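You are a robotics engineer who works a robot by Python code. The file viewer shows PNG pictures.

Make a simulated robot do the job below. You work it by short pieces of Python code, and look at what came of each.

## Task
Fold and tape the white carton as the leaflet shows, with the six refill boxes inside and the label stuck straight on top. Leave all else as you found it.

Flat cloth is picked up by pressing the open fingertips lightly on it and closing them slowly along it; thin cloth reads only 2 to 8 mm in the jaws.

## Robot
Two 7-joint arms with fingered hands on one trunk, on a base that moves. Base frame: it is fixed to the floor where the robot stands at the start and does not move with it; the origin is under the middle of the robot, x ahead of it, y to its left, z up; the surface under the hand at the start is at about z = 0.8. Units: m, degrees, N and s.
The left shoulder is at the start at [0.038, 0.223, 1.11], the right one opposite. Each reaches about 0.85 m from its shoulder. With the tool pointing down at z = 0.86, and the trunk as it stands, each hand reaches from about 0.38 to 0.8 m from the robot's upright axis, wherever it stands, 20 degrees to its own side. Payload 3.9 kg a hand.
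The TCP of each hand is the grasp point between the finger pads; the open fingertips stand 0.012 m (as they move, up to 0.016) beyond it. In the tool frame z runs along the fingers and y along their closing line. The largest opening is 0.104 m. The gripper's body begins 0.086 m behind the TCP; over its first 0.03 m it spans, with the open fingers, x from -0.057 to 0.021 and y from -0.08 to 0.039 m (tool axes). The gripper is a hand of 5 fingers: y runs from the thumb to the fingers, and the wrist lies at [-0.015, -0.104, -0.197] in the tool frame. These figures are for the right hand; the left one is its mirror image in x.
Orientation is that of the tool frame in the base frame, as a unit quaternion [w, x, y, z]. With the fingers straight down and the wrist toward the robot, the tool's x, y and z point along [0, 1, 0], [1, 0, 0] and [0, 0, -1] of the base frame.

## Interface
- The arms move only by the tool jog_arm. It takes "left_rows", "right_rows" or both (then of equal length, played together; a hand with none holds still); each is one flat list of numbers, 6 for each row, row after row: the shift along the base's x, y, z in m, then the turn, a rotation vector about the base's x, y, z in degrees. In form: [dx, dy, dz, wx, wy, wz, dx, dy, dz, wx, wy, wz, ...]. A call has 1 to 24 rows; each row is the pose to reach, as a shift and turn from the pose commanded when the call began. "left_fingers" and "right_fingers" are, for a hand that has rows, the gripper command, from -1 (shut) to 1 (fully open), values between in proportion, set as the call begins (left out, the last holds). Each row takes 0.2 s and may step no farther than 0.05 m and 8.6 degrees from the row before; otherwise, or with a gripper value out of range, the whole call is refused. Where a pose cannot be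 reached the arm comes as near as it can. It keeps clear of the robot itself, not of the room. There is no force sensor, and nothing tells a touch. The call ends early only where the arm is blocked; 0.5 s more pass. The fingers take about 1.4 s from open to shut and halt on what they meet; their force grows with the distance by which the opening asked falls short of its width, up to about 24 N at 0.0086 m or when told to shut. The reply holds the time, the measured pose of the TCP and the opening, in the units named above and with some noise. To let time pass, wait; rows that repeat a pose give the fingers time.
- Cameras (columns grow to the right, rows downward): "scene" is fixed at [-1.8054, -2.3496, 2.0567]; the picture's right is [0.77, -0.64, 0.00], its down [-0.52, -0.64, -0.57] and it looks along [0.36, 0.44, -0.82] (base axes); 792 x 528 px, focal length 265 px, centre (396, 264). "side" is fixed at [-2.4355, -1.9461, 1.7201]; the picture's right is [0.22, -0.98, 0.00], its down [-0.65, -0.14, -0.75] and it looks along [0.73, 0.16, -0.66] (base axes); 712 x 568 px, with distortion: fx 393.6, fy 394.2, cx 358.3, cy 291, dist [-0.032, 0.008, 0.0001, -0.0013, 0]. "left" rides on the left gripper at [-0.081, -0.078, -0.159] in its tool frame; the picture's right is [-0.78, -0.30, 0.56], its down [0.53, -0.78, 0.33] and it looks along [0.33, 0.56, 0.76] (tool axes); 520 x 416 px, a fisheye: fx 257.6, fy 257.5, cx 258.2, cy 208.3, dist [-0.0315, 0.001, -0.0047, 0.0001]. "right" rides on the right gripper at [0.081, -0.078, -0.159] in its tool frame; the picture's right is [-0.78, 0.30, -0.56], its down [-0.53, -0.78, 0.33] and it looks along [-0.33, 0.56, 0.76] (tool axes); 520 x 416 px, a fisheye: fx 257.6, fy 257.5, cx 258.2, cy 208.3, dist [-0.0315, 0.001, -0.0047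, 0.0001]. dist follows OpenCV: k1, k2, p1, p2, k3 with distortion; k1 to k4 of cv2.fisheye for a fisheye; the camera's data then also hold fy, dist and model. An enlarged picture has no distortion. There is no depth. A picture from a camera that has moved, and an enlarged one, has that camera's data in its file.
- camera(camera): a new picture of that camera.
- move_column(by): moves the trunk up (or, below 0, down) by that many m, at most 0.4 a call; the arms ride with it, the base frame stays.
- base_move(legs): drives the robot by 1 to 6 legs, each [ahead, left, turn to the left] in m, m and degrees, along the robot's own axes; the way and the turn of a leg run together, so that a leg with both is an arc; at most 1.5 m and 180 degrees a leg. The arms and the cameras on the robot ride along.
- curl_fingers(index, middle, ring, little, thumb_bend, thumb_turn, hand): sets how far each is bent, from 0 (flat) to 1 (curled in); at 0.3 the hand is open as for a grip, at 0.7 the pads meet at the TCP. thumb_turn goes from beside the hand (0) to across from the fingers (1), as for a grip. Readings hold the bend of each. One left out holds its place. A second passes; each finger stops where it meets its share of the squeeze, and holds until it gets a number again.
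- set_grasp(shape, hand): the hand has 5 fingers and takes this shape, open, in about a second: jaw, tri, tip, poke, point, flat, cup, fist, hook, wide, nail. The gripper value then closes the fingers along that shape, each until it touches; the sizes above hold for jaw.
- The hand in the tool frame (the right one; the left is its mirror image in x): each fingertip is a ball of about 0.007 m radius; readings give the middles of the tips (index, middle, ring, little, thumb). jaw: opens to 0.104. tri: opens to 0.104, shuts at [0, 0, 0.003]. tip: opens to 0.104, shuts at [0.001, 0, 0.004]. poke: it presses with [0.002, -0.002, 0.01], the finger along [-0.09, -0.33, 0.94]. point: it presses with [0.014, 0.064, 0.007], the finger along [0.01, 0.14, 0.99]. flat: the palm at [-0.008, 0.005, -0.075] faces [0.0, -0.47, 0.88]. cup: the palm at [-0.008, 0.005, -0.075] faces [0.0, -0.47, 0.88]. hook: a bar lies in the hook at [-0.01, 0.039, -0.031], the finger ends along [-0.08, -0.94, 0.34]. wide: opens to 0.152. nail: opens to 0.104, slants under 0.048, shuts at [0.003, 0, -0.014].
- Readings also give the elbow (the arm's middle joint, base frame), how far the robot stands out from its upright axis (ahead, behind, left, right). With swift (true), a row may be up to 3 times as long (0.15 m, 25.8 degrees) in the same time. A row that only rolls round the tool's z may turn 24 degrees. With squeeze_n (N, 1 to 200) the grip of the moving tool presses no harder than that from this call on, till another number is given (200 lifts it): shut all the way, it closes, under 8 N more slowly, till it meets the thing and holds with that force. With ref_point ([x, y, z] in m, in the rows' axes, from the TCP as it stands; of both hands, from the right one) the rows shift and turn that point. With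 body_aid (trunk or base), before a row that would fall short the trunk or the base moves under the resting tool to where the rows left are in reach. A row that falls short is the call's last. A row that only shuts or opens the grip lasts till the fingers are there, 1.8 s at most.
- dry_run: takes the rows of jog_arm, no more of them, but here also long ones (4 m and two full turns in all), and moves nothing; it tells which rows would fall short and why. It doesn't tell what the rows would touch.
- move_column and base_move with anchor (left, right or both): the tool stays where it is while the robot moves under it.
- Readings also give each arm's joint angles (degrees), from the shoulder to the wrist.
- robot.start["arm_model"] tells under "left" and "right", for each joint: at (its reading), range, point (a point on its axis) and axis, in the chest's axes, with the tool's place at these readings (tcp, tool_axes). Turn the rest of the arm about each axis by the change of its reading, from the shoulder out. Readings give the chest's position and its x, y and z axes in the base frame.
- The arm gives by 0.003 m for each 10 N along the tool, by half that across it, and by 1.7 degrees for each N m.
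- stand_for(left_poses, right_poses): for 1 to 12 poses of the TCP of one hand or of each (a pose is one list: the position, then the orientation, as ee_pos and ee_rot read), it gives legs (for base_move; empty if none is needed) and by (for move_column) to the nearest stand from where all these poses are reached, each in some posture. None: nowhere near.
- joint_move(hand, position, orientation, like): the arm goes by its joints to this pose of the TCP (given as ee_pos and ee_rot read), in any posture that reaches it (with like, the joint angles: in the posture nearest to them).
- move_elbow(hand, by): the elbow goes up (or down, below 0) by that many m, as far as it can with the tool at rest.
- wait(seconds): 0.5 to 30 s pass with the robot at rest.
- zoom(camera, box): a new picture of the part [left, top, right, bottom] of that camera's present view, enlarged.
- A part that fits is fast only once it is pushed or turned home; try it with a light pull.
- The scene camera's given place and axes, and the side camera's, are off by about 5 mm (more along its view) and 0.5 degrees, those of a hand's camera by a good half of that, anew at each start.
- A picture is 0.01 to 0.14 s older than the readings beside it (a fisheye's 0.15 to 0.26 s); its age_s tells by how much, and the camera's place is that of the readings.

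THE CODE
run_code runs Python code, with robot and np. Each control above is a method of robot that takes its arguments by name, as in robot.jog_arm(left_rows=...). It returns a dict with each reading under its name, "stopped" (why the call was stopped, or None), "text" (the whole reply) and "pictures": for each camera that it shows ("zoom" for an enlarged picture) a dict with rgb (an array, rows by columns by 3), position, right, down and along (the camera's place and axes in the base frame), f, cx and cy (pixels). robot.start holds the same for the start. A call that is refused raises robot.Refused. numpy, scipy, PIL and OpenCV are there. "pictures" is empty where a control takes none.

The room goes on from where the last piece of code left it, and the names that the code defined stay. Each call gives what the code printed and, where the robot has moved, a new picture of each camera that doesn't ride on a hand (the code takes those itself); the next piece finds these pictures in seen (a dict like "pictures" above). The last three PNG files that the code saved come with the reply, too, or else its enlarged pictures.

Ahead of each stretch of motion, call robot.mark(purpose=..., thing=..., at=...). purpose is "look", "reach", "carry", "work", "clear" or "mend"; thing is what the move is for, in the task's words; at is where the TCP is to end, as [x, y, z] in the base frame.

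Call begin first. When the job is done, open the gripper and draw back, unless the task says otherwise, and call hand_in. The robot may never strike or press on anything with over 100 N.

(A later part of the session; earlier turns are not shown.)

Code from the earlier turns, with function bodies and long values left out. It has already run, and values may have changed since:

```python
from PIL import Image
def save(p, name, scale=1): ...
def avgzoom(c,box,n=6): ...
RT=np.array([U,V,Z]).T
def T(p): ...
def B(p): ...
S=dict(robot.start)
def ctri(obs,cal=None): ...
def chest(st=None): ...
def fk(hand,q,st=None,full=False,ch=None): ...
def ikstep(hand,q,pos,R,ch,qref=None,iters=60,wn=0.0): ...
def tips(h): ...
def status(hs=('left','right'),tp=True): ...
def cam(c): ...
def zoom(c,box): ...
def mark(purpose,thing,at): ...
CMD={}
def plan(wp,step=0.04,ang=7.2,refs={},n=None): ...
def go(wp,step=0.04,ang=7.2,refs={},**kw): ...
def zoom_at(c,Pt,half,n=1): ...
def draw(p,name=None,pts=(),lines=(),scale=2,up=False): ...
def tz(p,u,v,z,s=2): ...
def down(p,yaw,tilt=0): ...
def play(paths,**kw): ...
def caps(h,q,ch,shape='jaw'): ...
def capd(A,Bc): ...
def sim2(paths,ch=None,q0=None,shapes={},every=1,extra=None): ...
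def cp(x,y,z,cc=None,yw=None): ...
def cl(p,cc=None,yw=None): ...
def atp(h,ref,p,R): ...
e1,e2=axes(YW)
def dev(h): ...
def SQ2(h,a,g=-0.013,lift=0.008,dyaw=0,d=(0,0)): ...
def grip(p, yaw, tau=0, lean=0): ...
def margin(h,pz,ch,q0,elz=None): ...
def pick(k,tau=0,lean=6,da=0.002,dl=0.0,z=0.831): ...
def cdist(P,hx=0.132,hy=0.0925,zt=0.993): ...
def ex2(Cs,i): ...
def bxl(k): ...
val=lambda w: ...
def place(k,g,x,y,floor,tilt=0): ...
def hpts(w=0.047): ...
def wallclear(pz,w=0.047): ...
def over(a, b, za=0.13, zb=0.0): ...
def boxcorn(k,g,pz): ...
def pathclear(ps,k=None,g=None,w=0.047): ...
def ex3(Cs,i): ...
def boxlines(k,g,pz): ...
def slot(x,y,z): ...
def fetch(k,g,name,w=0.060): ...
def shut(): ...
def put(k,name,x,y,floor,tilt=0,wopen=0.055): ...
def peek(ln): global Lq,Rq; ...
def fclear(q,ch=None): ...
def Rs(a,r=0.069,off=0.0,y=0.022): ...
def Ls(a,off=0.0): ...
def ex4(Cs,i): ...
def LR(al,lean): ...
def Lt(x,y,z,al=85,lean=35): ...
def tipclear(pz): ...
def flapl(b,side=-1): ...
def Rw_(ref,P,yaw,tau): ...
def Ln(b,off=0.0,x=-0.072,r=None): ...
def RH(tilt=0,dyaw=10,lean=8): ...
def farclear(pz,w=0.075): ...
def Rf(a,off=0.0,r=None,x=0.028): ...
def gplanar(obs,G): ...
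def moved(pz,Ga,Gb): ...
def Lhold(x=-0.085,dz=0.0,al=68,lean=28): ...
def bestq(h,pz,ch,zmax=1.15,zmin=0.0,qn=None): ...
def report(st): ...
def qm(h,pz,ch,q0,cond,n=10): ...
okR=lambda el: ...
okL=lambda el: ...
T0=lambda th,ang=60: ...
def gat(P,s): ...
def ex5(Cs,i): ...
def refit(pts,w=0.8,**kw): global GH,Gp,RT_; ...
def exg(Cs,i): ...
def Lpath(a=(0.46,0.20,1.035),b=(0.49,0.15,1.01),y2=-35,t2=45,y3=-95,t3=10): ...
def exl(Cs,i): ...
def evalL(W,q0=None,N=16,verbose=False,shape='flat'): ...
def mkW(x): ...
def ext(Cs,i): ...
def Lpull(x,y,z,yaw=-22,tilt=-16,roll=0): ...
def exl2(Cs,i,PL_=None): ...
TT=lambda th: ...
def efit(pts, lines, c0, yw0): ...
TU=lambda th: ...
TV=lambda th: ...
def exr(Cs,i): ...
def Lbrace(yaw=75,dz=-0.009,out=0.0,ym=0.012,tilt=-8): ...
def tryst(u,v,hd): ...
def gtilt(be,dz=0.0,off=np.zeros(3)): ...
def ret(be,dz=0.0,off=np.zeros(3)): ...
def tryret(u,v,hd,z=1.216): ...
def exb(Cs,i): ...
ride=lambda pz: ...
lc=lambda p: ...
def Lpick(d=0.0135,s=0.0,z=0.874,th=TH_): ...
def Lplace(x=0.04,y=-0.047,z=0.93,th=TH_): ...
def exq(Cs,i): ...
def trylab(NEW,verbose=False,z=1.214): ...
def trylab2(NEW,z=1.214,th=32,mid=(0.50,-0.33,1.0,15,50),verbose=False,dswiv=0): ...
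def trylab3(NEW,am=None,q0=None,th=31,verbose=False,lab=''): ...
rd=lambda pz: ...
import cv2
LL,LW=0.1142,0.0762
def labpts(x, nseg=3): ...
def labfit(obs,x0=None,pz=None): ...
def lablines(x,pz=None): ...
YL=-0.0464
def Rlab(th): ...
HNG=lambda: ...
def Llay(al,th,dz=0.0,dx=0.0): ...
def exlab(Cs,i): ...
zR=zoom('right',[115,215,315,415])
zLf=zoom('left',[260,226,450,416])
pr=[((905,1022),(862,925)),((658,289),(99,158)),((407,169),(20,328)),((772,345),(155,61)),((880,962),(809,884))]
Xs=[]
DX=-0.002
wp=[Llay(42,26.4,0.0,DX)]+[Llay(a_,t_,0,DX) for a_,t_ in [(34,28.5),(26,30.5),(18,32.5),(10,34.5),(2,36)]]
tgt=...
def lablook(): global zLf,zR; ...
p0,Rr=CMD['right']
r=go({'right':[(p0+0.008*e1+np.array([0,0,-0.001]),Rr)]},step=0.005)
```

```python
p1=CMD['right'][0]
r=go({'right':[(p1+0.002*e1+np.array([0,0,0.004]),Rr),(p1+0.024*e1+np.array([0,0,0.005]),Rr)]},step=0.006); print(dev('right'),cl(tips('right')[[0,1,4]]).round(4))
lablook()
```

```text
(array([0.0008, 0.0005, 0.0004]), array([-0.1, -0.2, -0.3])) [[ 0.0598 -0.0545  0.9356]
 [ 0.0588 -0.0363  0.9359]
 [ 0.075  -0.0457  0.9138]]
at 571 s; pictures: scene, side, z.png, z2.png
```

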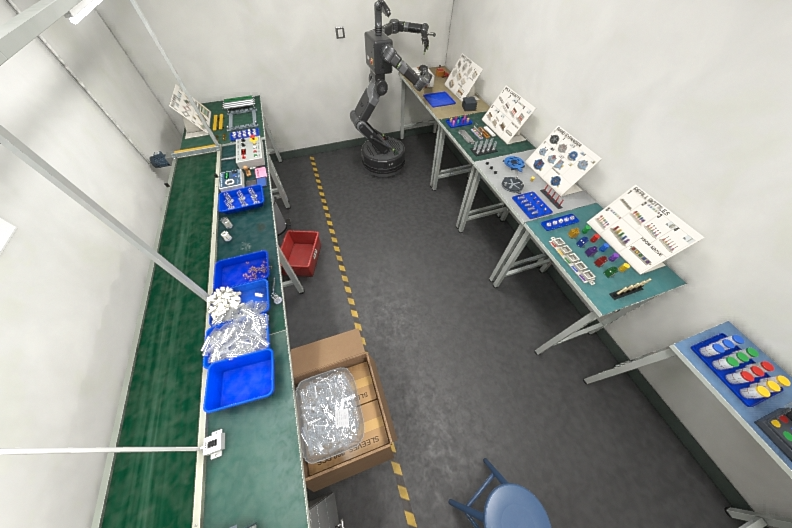

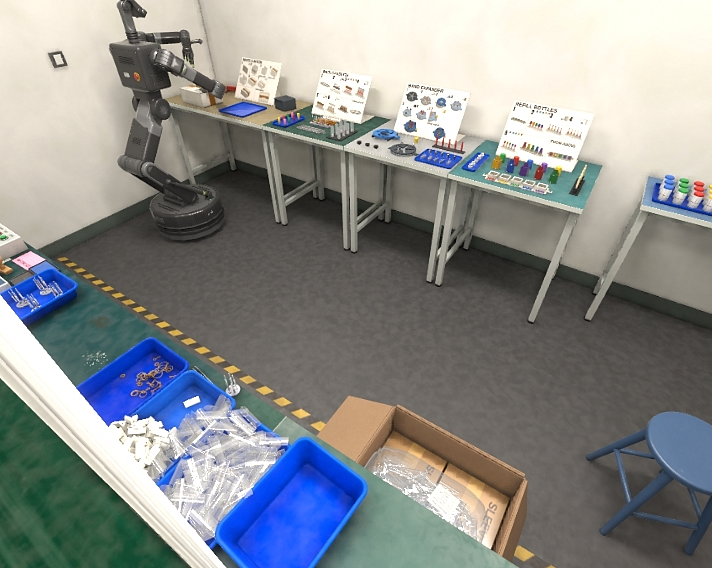

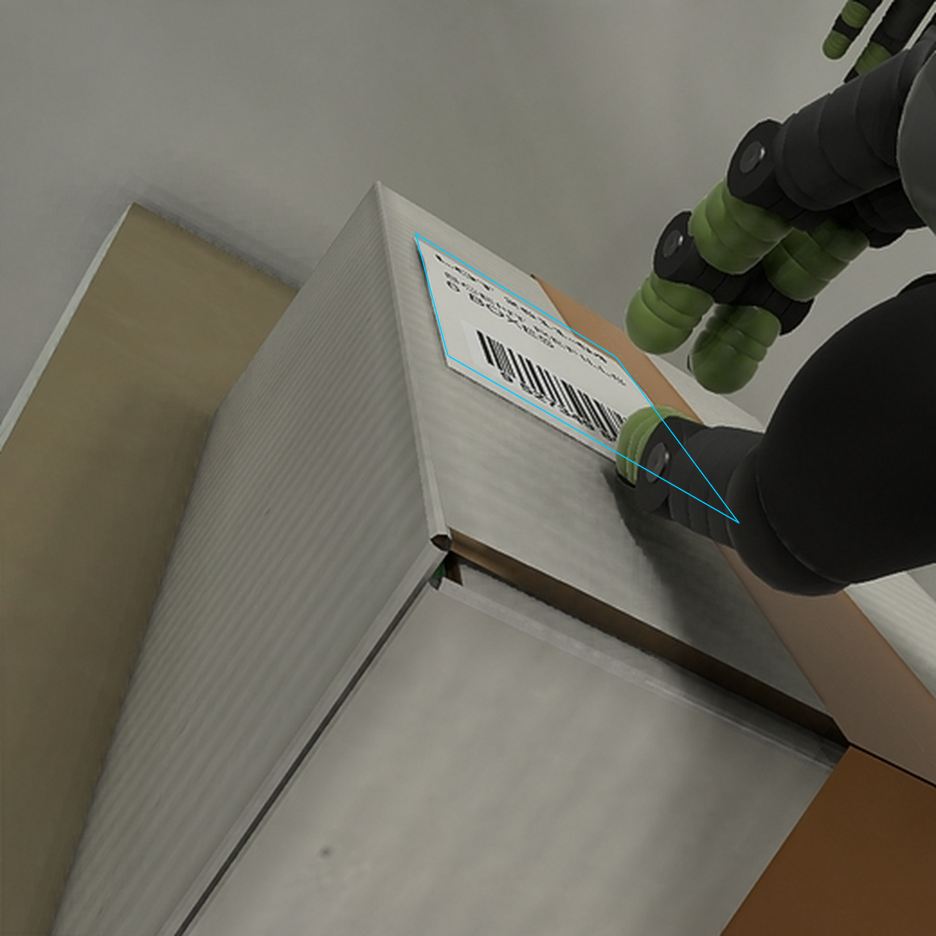

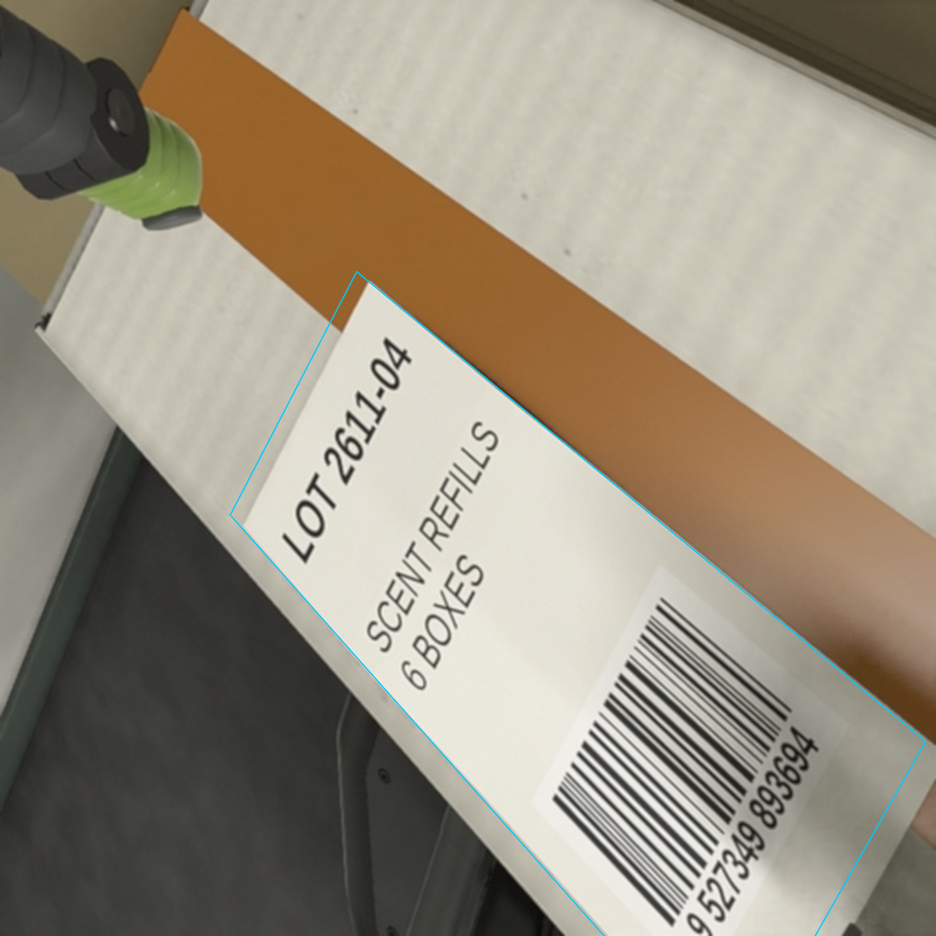

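```python
XL=0.0025
def Lpress(x,z,th=78,yaw=62): return atp('right',np.array([0,0,0.003]),cp(XL+x,YL,z),down([0,0,0],yaw,90-th)[1])
ZP=0.9042+0.008
p1,Rr=CMD['right']
PP=plan({'right':[(p1+np.array([0,0,0.022]),Rr),Lpress(-0.01,ZP+0.03,th=62,yaw=70),Lpress(-0.038,ZP+0.014)]},step=0.03); PR=PP['right']
qq=sim2(PP,extra=exq)
q2=sim2({'right':[Lpress(-0.038,ZP-0.005),Lpress(0,ZP-0.005),Lpress(0.038,ZP-0.005)]},q0=qq,extra=exq)
```

```text
0 r [ 51  26 -73  81 -18  31  71] e0.000 el[ 0.22 -0.38  1.02]  | 0.154 thumb-fing leaf 0.275 box -0.005 thumb  minz 0.902
1 r [ 55  27 -77  85 -19  24  76] e0.000 el[ 0.23 -0.38  1.04]  | 0.140 thumb-fing leaf 0.285 box 0.006 thumb  minz 0.913
2 r [ 63  25 -86  88 -21  13  84] e0.000 el[ 0.25 -0.37  1.07]  | 0.121 thumb-fing leaf 0.293 box 0.008 thumb  minz 0.915
3 r [ 73  22 -98  89 -19   2  92] e0.000 el[ 0.28 -0.35  1.12]  | 0.104 thumb-fing leaf 0.299 box 0.010 thumb  minz 0.917
4 r [  84   16 -109   89  -14   -6   99] e0.000 el[ 0.3  -0.32  1.17]  | 0.090 thumb-fing leaf 0.305 box 0.012 thumb  minz 0.919
5 r [  93    9 -119   88   -5  -11  104] e0.000 el[ 0.31 -0.28  1.22]  | 0.077 thumb-fing leaf 0.308 box 0.014 thumb  minz 0.921
6 r [ 101    0 -128   85    5  -11  109] e0.000 el[ 0.3  -0.23  1.26]  | 0.066 thumb-fing leaf 0.309 box 0.013 thumb  minz 0.920
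7 r [ 107   -9 -135   81   15   -9  113] e0.000 el[ 0.29 -0.18  1.29]  | 0.055 thumb-palm leaf 0.308 box 0.009 thumb  minz 0.916
8 r [ 109  -13 -139   79   19   -7  115] e0.000 el[ 0.28 -0.16  1.3 ]  | 0.051 thumb-palm leaf 0.307 box 0.008 thumb  minz 0.915
0 r [ 106  -12 -139   78   18   -8  114] e0.000 el[ 0.28 -0.16  1.28]  | 0.059 thumb-palm leaf 0.299 box -0.011 thumb  minz 0.896
1 r [ 106   -5 -137   85   14  -11  112] e0.000 el[ 0.29 -0.2   1.29]  | 0.085 thumb-palm leaf 0.283 box -0.011 thumb  minz 0.896
2 r [ 106    2 -136   92   11  -12  110] e0.000 el[ 0.3  -0.24  1.29]  | 0.116 thumb-palm leaf 0.270 box -0.011 thumb  minz 0.896
at 571 s; pictures: none, as the robot has not moved
```

```python
for th,yaw in [(78,85),(78,100),(65,90),(65,105),(55,90),(52,85)]:
    PP=plan({'right':[(p1+np.array([0,0,0.022]),Rr),Lpress(-0.01,ZP+0.03,th=(th+36)/2,yaw=(yaw+85)/2),Lpress(-0.038,ZP+0.014,th,yaw)]},step=0.03)
    ch=chest(); q=np.array(S['right_joint angles'],float)
    for pz in PP['right']: q,e=ikstep('right',q,B(pz[0]),RT@pz[1],ch)
    Cs=caps('right',q,ch); print(th,yaw,len(PP['right']),q.round().astype(int),T(fk('right',q,full=True,ch=ch)[2][3]).round(2),capd(Cs,caps('left',np.array(S['left_joint angles']),ch)))
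```

```text
78 85 9 [  98   -5 -126   66  -17   19  120] [ 0.3  -0.2   1.24] (np.float64(0.047), 'palm', 'thumb')
78 100 9 [  89   -6 -114   53  -27   41  109] [ 0.3  -0.19  1.2 ] (np.float64(0.046), 'palm', 'thumb')
65 90 7 [  84    4 -109   66  -23   23  104] [ 0.3  -0.25  1.17] (np.float64(0.058), 'palm', 'thumb')
65 105 8 [  79   -3 -100   47  -26   49   94] [ 0.29 -0.21  1.14] (np.float64(0.053), 'palm', 'thumb')
55 90 7 [ 73   8 -97  66 -22  25  92] [ 0.29 -0.27  1.11] (np.float64(0.068), 'palm', 'thumb')
52 85 6 [ 71  10 -95  71 -21  18  90] [ 0.28 -0.28  1.1 ] (np.float64(0.074), 'fing', 'thumb')
at 571 s; pictures: none, as the robot has not moved
```

```python
TT_=np.array([0,-0.0065,0.003]); ZP=0.9112
def Lpress(x,z,th=60,yaw=87): return atp('right',TT_,cp(XL+x,YL,z),down([0,0,0],yaw,90-th)[1])
mark('work','press the label down',Lpress(0,ZP)[0])
PP=plan({'right':[(p1+np.array([0,0,0.02]),Rr),Lpress(0.0,ZP+0.03,th=50,yaw=86),Lpress(-0.038,ZP+0.016)]},step=0.03)
r=play(PP,right_fingers=-1)
r=go({'right':[Lpress(-0.038,ZP-0.006)]},step=0.009); print(dev('right'),cl(tips('right')[[0,1,4]]).round(4)); status(('right',),tp=False)
lablook()
```

```text
(array([ 0.0009, -0.0009,  0.0057]), array([ 0.5, -0.3, -0.4])) [[-0.0441 -0.0556  0.9161]
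 [-0.0443 -0.0364  0.9147]
 [-0.0385 -0.0465  0.915 ]]
right tcp [0.4226 0.1848 0.9167] q [  78    6 -104   67  -21   19   97] elbow [ 0.293 -0.258  1.135] bend [0.7, 0.71, 1.0, 1.0, 0.71, 1.0] w 0.0
t 573.5 robot [-0.051 -0.042] 2.9 chest [-0.073 -0.043  1.213] pitch 0.9 [-0.329, 0.062]
at 573 s; pictures: scene, side, z.png, z2.png
```

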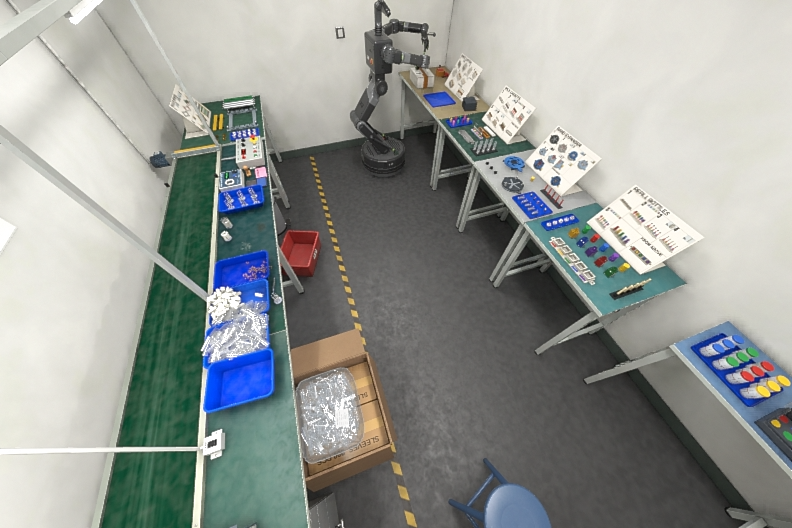

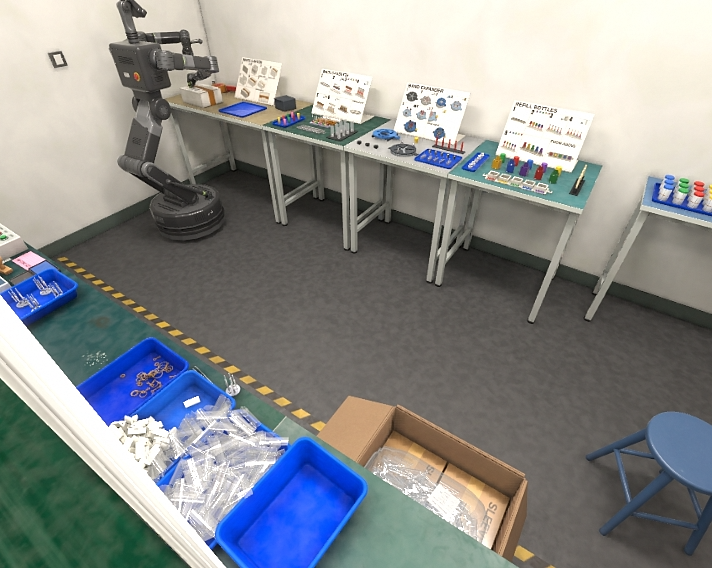

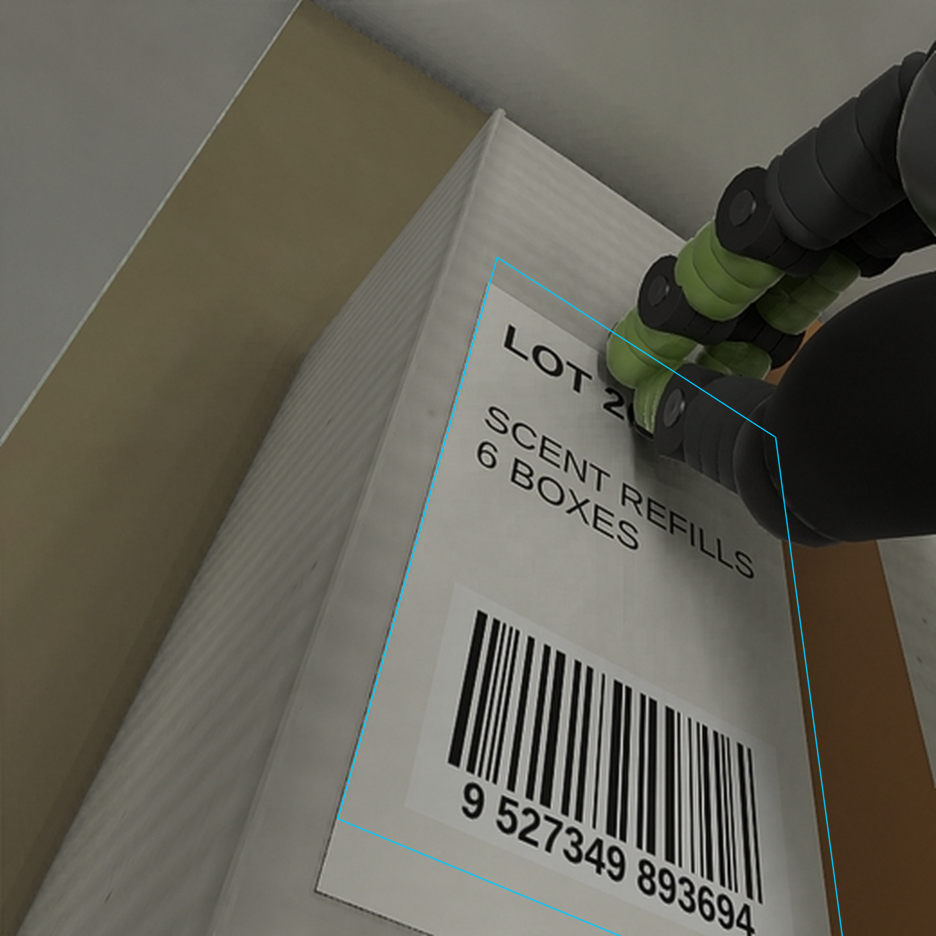

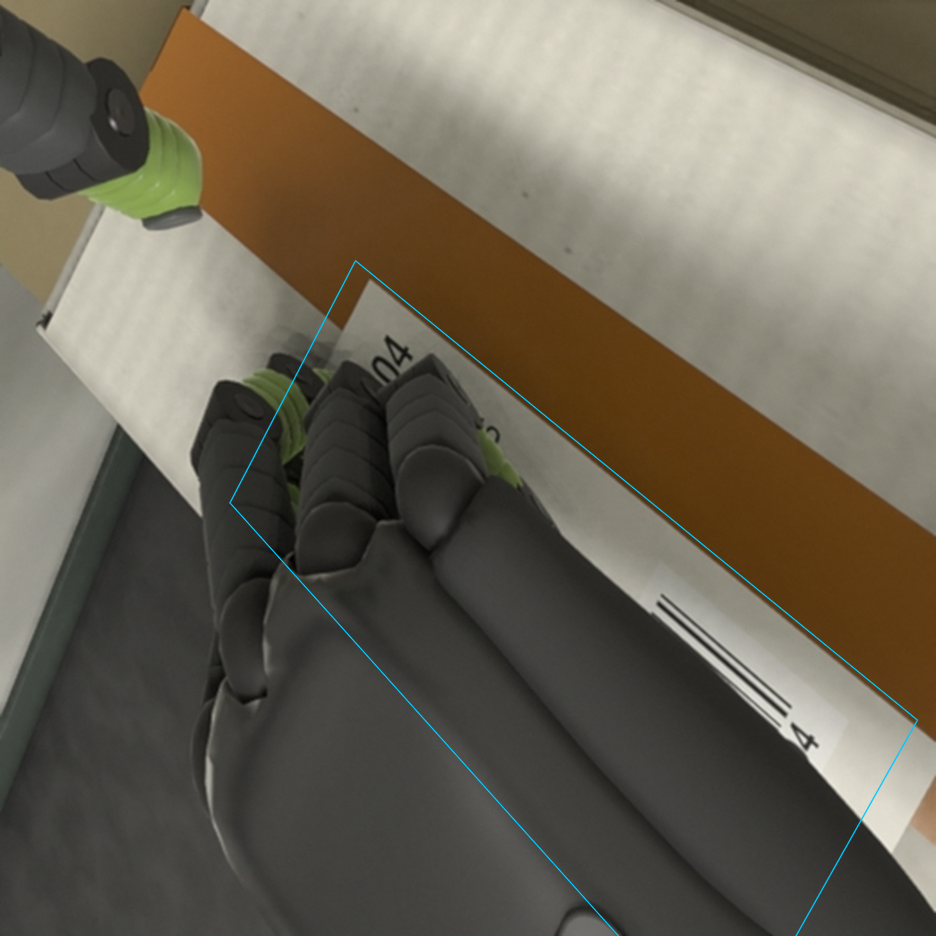

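```python
for xa,xb in [(-0.038,0.004),(0.004,0.043)]:
    r=go({'right':[Lpress(xa+0.001,ZP+0.010),Lpress((xa+xb)/2,ZP+0.017),Lpress(xb-0.001,ZP+0.010),Lpress(xb,ZP-0.0055)]},step=0.014); print(r['stopped'],dev('right'),cl(tips('right')[[0,1,4]]).round(4))
lablook()
```

```text
None (array([0.0011, 0.0002, 0.0049]), array([ 0.2, -0. , -0.3])) [[-0.0032 -0.0555  0.9159]
 [-0.0035 -0.0364  0.9144]
 [ 0.0028 -0.0457  0.9147]]
None (array([ 0.0004, -0.0006,  0.0045]), array([ 0.5, -0. , -0.2])) [[ 0.0366 -0.0561  0.9155]
 [ 0.0363 -0.037   0.914 ]
 [ 0.0426 -0.0463  0.9143]]
at 577 s; pictures: scene, side, z.png, z2.png
```

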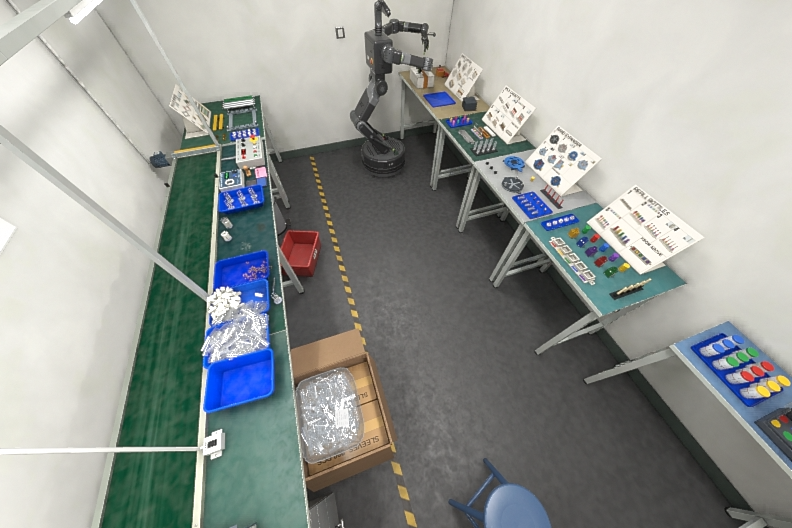

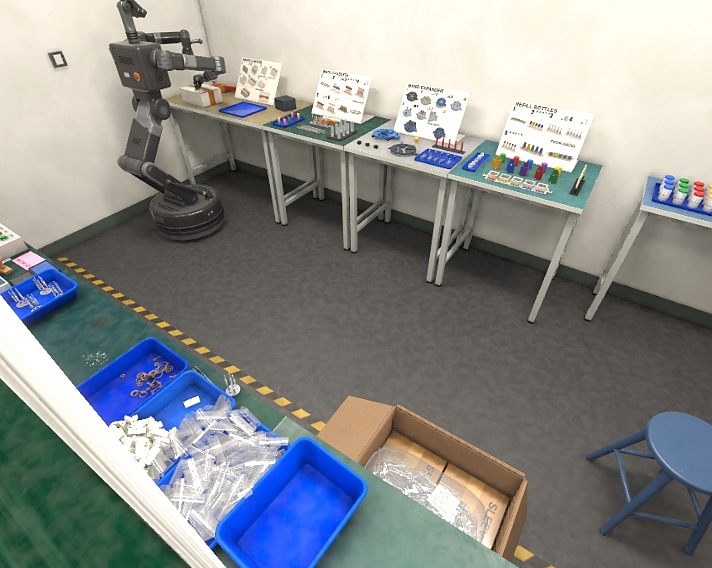

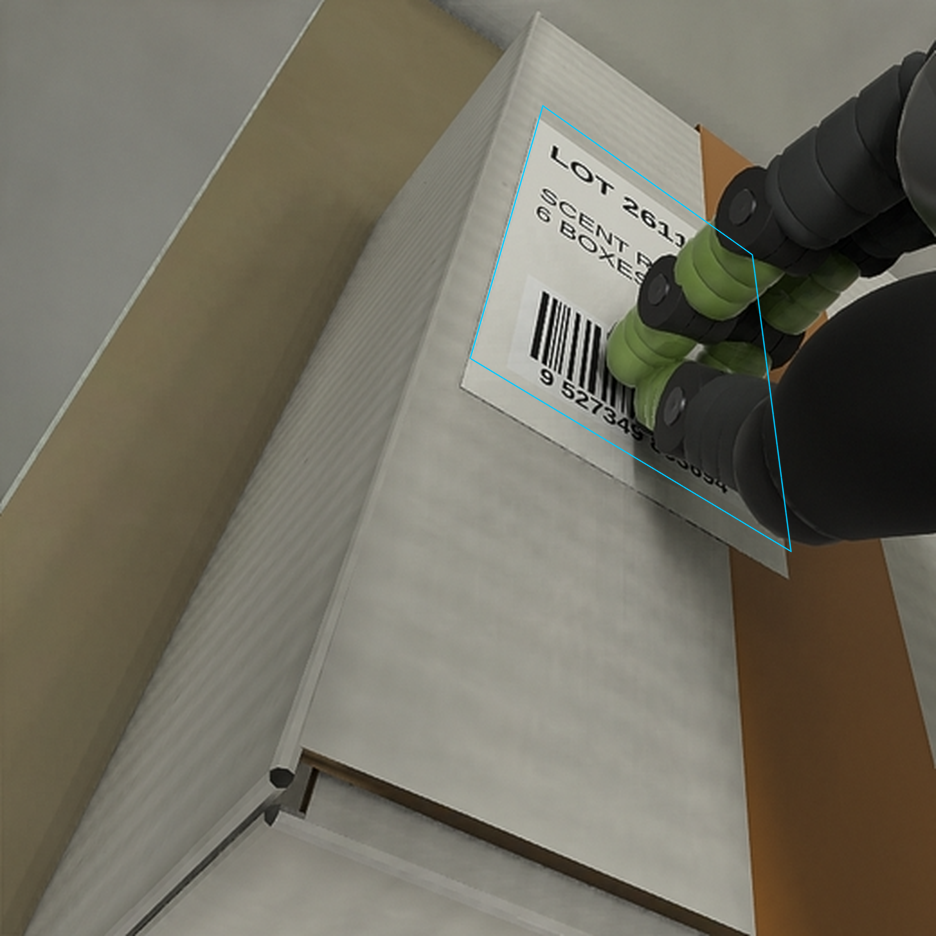

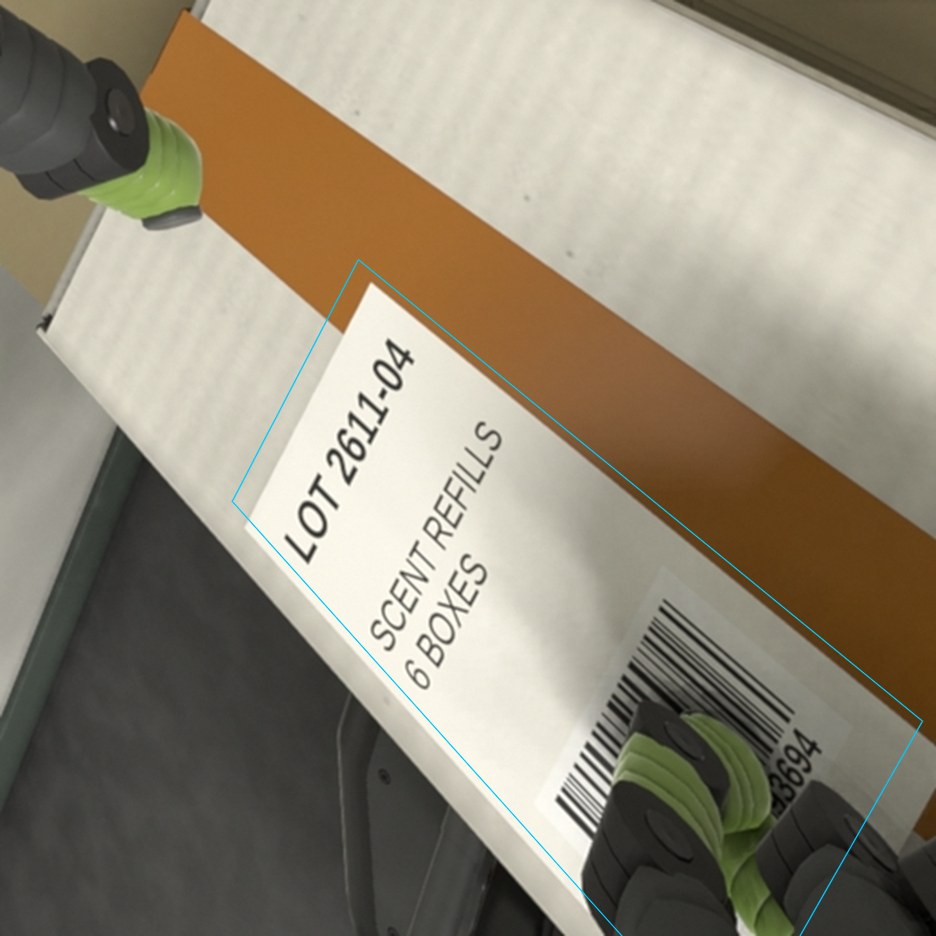

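```python
zA=avgzoom('left',[280,290,406,416],3)
r=go({'right':[Lpress(0.043,ZP-0.001),Lpress(0.052,ZP-0.001)]},step=0.004); print(dev('right'),cl(tips('right')[[0,1,4]]).round(4))
zB=avgzoom('left',[280,290,406,416],3)
def shift(a,b,box):
    x0,y0,x1,y1=box; A=cv2.cvtColor(a['rgb'].astype(np.uint8),cv2.COLOR_RGB2GRAY).astype(np.float32); Bm=cv2.cvtColor(b['rgb'].astype(np.uint8),cv2.COLOR_RGB2GRAY).astype(np.float32)
    t=A[y0:y1,x0:x1]; m=12; xs,ys=max(x0-m,0),max(y0-m,0); res=cv2.matchTemplate(Bm[ys:y1+m,xs:x1+m],t,cv2.TM_CCOEFF_NORMED); _,v,_,l=cv2.minMaxLoc(res); return (xs+l[0]-x0,ys+l[1]-y0,round(v,2))
print('label text',shift(zA,zB,(155,180,290,390)),'carton corner',shift(zA,zB,(14,160,50,200)),'tape corner',shift(zA,zB,(85,2,135,35)),'specks',shift(zA,zB,(280,100,330,150)))
Image.fromarray(np.hstack([draw(zA,scale=1.6),draw(zB,scale=1.6)])).save('z2.png')
zR=zoom('right',[125,160,315,350]); save(zR,'z.png',1.5)
```

```text
(array([ 0.0005,  0.0019, -0.    ]), array([ 0.2, -0. , -0.2])) [[ 0.0431 -0.0563  0.9155]
 [ 0.0429 -0.0372  0.914 ]
 [ 0.0491 -0.0473  0.9126]]
label text (1, 1, 0.98) carton corner (0, 0, 0.99) tape corner (0, 0, 1.0) specks (2, 1, 1.0)
at 578 s; pictures: scene, side, z2.png, z.png
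```

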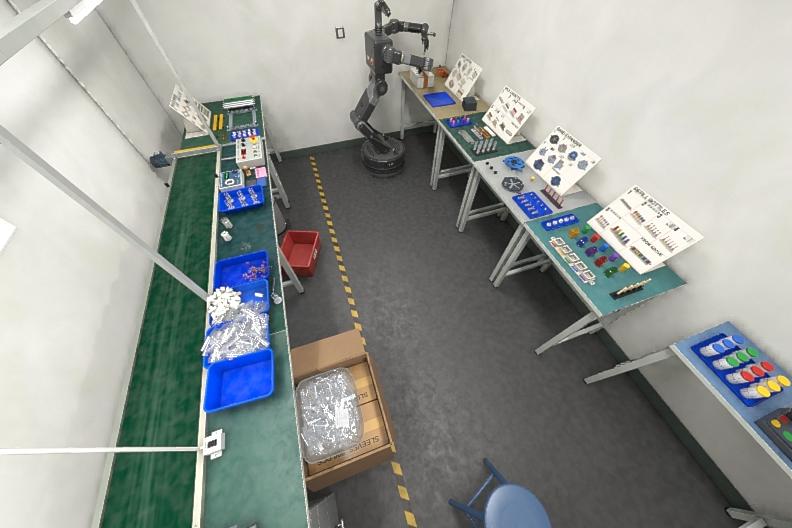

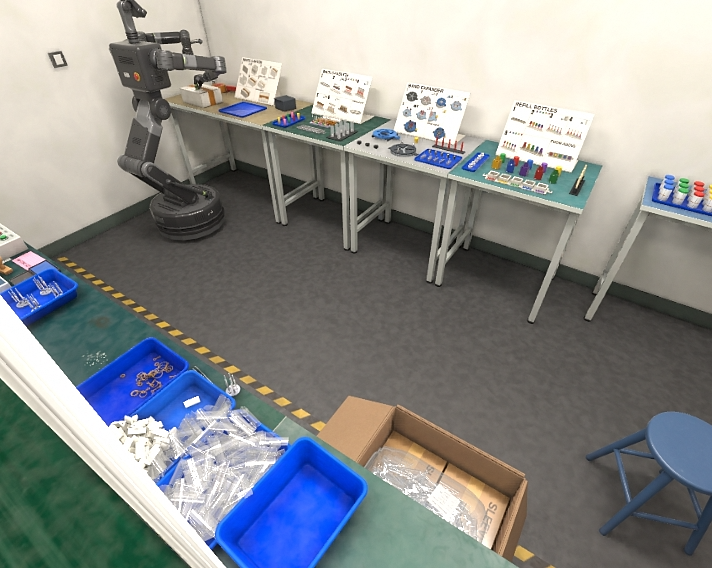

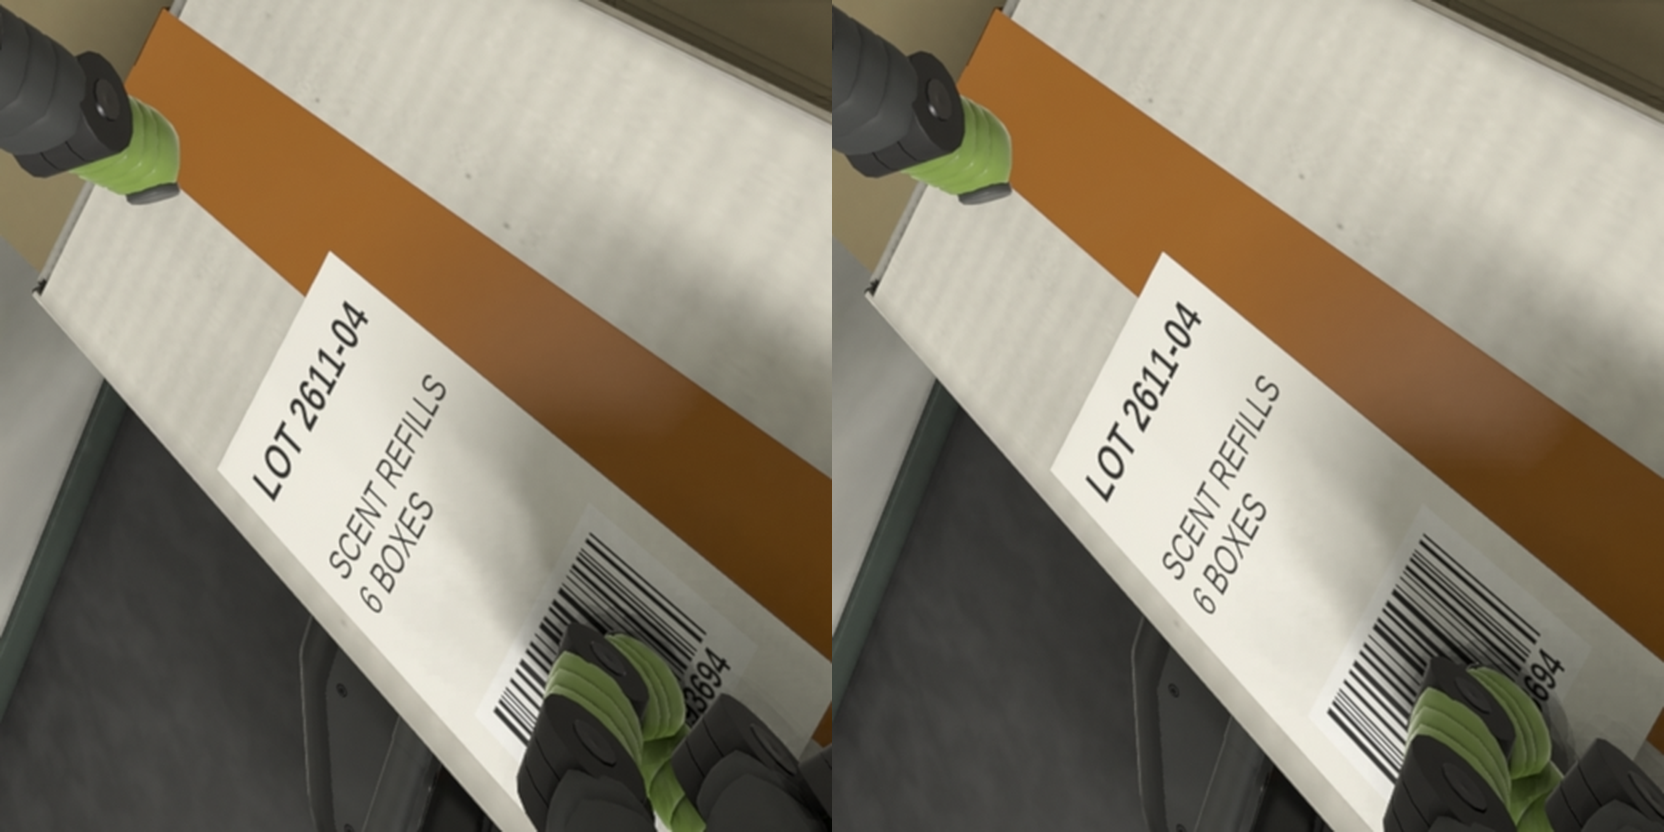

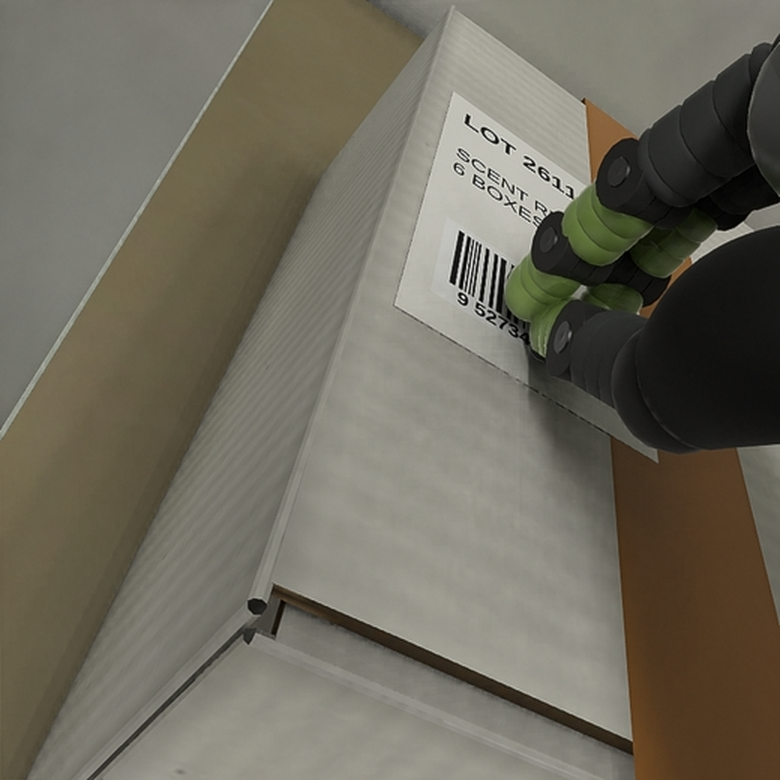

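```python
p2,R2=CMD['right']
Rend=(np.array([0.37,-0.10,1.06]),down([0,0,0],62,42)[1]); Lend=(CMD['left'][0]+np.array([0.0,0.0,0.06]),CMD['left'][1])
PP=plan({'right':[(p2+np.array([0,-0.004,0.05]),R2),Rend],'left':[Lend]},step=0.035); PR=PP['right']
qq=sim2(PP,extra=lambda Cs,i:exq(Cs,i)+' '+ex4(Cs,i),every=2)
mark('clear','white carton',Rend[0])
r=play({'right':PP['right'][:2],'left':PP['left'][:2]}) if False else None
r=play(PP,right_fingers=1,squeeze_n=200); print(r['stopped']); status()
Lq=cam('left'); Rq=cam('right'); Image.fromarray(np.hstack([draw(Lq,scale=1.7),draw(Rq,scale=1.7)])).save('h.png')
zs_=zoom_at('scene',cp(0,0,0.87),16,5); save(zs_,'z2.png',1.4); zd_=zoom_at('side',cp(0,0,0.87),22,4); save(zd_,'z.png',1.5)
```

```text
0 r [  81   21 -105   83  -20   19   96] e0.000 el[ 0.29 -0.35  1.15] l [ 97  34 -95  76  60 -94  88] e0.000 el[0.23 0.36 1.24]  | 0.131 thumb-fing leaf 0.284 box -0.003 thumb  minz 0.904 Lmaxv 0.432
2 r [  90   25 -108   90  -19   17  101] e0.000 el[ 0.29 -0.37  1.2 ] l [ 98  33 -94  76  61 -95  87] e0.000 el[0.23 0.36 1.25]  | 0.127 thumb-fing leaf 0.313 box 0.057 thumb  minz 0.964 Lmaxv 0.432
4 r [  95   36 -109  104  -18   10  104] e0.000 el[ 0.26 -0.43  1.23] l [ 99  33 -94  75  61 -96  86] e0.000 el[0.23 0.36 1.25]  | 0.165 fore-palm leaf 0.337 box 0.098 thumb  minz 1.004 Lmaxv 0.431
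6 r [  96   50 -109  116  -19    3  104] e0.000 el[ 0.22 -0.49  1.23] l [100  33 -93  75  62 -98  85] e0.000 el[0.23 0.36 1.26]  | 0.217 fore-fing leaf 0.358 box 0.136 thumb  minz 1.023 Lmaxv 0.430
8 r [  90   64 -104  126  -21   -2  102] e0.000 el[ 0.15 -0.54  1.21] l [101  33 -93  74  62 -98  84] e0.000 el[0.23 0.36 1.26]  | 0.274 fore-fing leaf 0.374 box 0.176 thumb  minz 1.029 Lmaxv 0.429
9 r [  87   67 -102  127  -21   -2  101] e0.000 el[ 0.14 -0.55  1.2 ] l [102  33 -93  74  62 -99  84] e0.000 el[0.23 0.36 1.27]  | 0.286 fore-fing leaf 0.377 box 0.185 thumb  minz 1.028 Lmaxv 0.428
None
left tcp [0.5343 0.2645 1.0953] q [102  33 -94  74  63 -98  84] elbow [0.229 0.359 1.269] bend [0.2, 0.2, 0.05, 0.01, 0.21, 0.94] w 0.1218
   tips [[0.5851, 0.3152, 1.0958], [0.5729, 0.3313, 1.0938], [0.5678, 0.3556, 1.1124], [0.5426, 0.355, 1.1321], [0.5022, 0.2094, 1.097]]
right tcp [ 0.3696 -0.0995  1.0595] q [  88   67 -103  127  -21   -2  101] elbow [ 0.137 -0.55   1.204] bend [0.3, 0.3, 0.95, 0.96, 0.33, 0.97] w 0.0981
   tips [[0.3836, -0.0551, 1.0956], [0.3995, -0.0624, 1.0954], [0.3713, -0.1482, 1.0959], [0.3792, -0.1592, 1.1003], [0.3495, -0.1379, 1.0183]]
t 581.4 robot [-0.051 -0.042] 2.9 chest [-0.072 -0.042  1.213] pitch 1.0 [-0.329, 0.062]
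at 587 s; pictures: scene, side, h.png, z2.png, z.png
```

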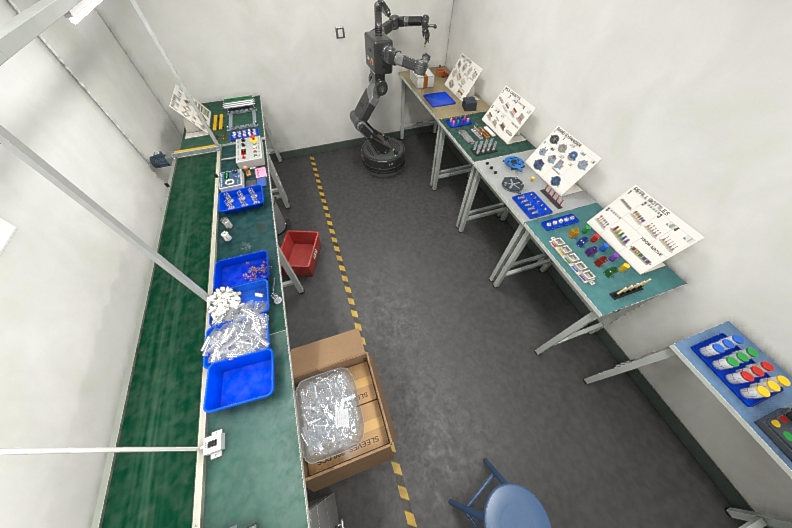

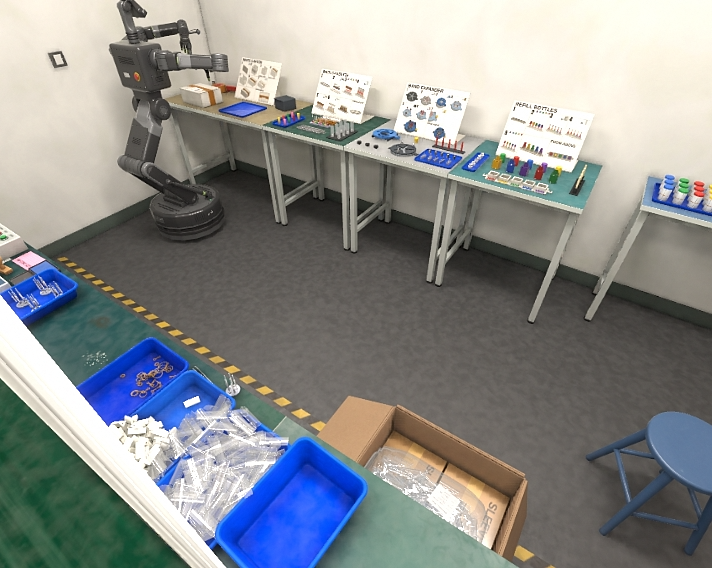

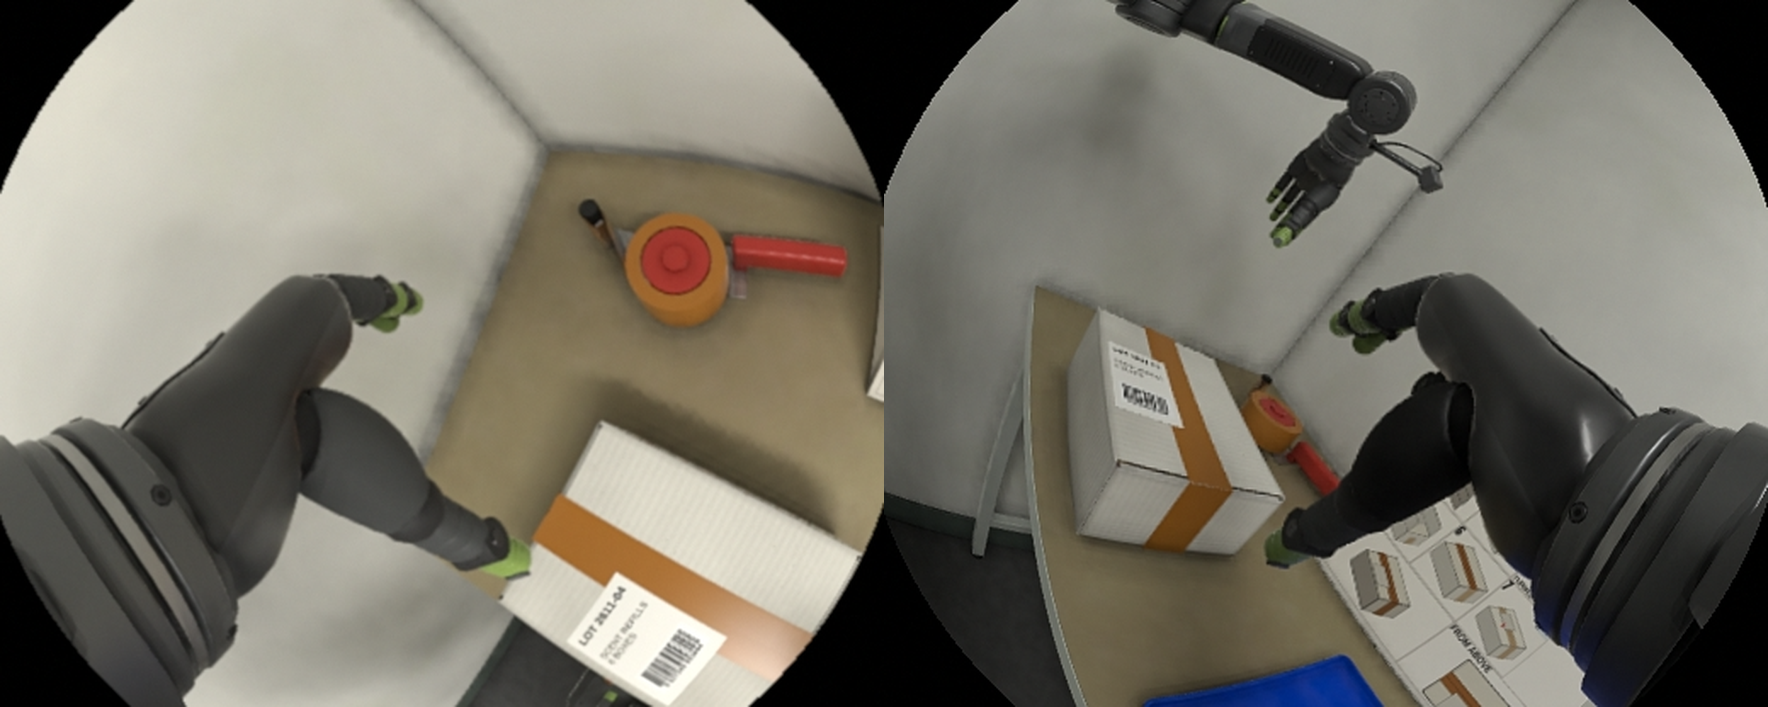

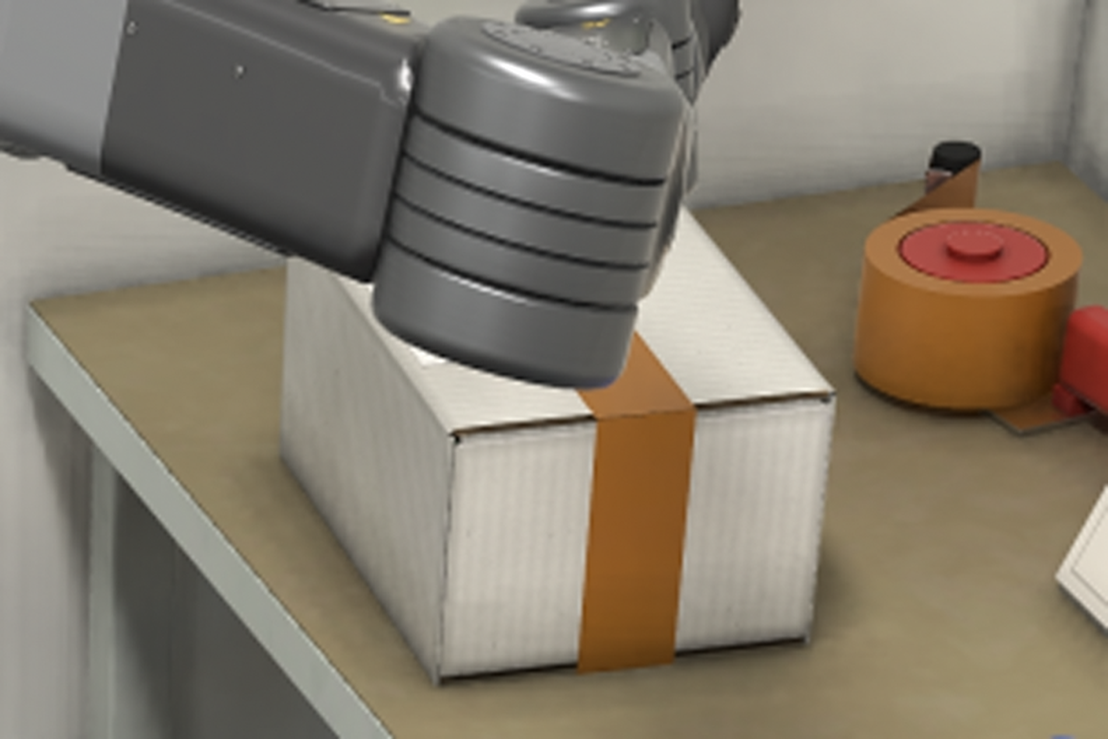

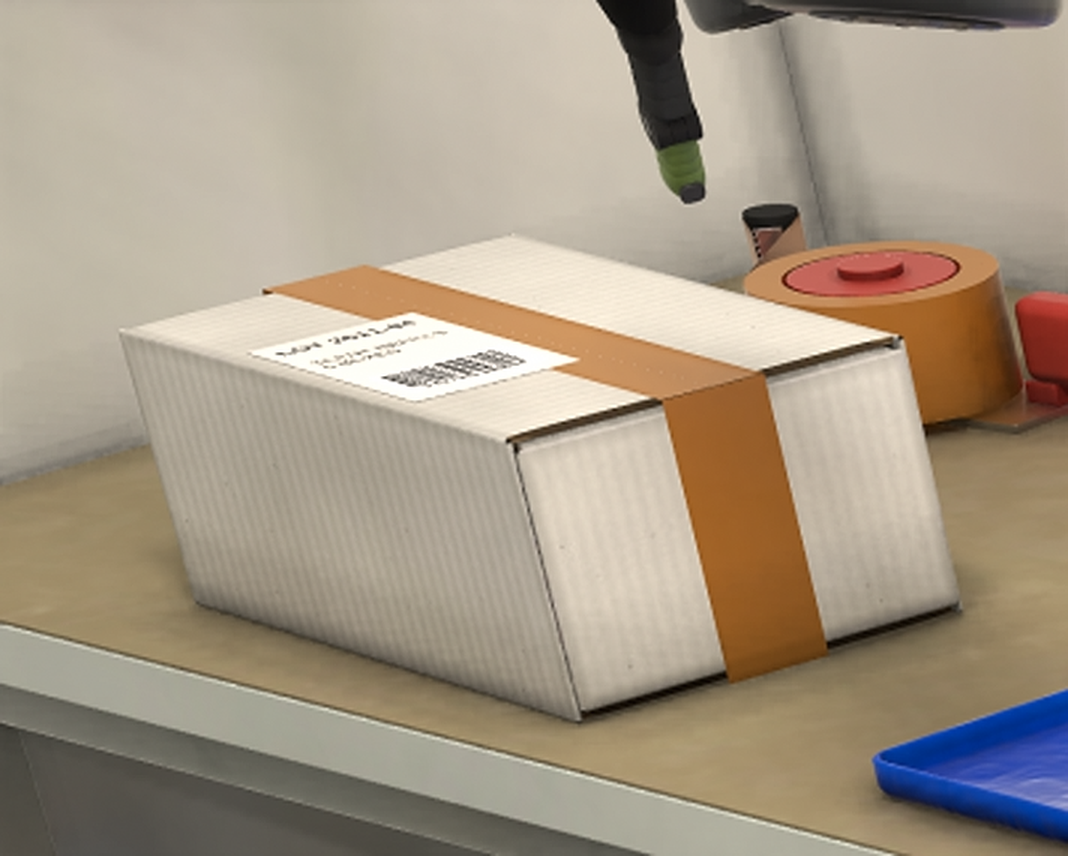

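```python
zLf=avgzoom('left',[285,236,465,416],3); save(zLf,'z2.png',1.9)
zR=avgzoom('right',[95,175,255,335],3); save(zR,'z.png',1.9)
def crop(p,b,s): return cv2.resize(p['rgb'][b[1]:b[3],b[0]:b[2]].astype(np.uint8),None,fx=s,fy=s,interpolation=cv2.INTER_CUBIC)
s0=robot.start['pictures']; s1=cam('side'); c1=cam('scene')
top=np.hstack([crop(s0['side'],(160,45,380,155),4),crop(s1,(160,45,380,155),4)]); bot=np.hstack([crop(s0['scene'],(380,40,600,160),4),crop(c1,(380,40,600,160),4)])
Image.fromarray(np.vstack([top,bot])).save('h.png')
```

```text
at 592 s; pictures: z2.png, z.png, h.png
```

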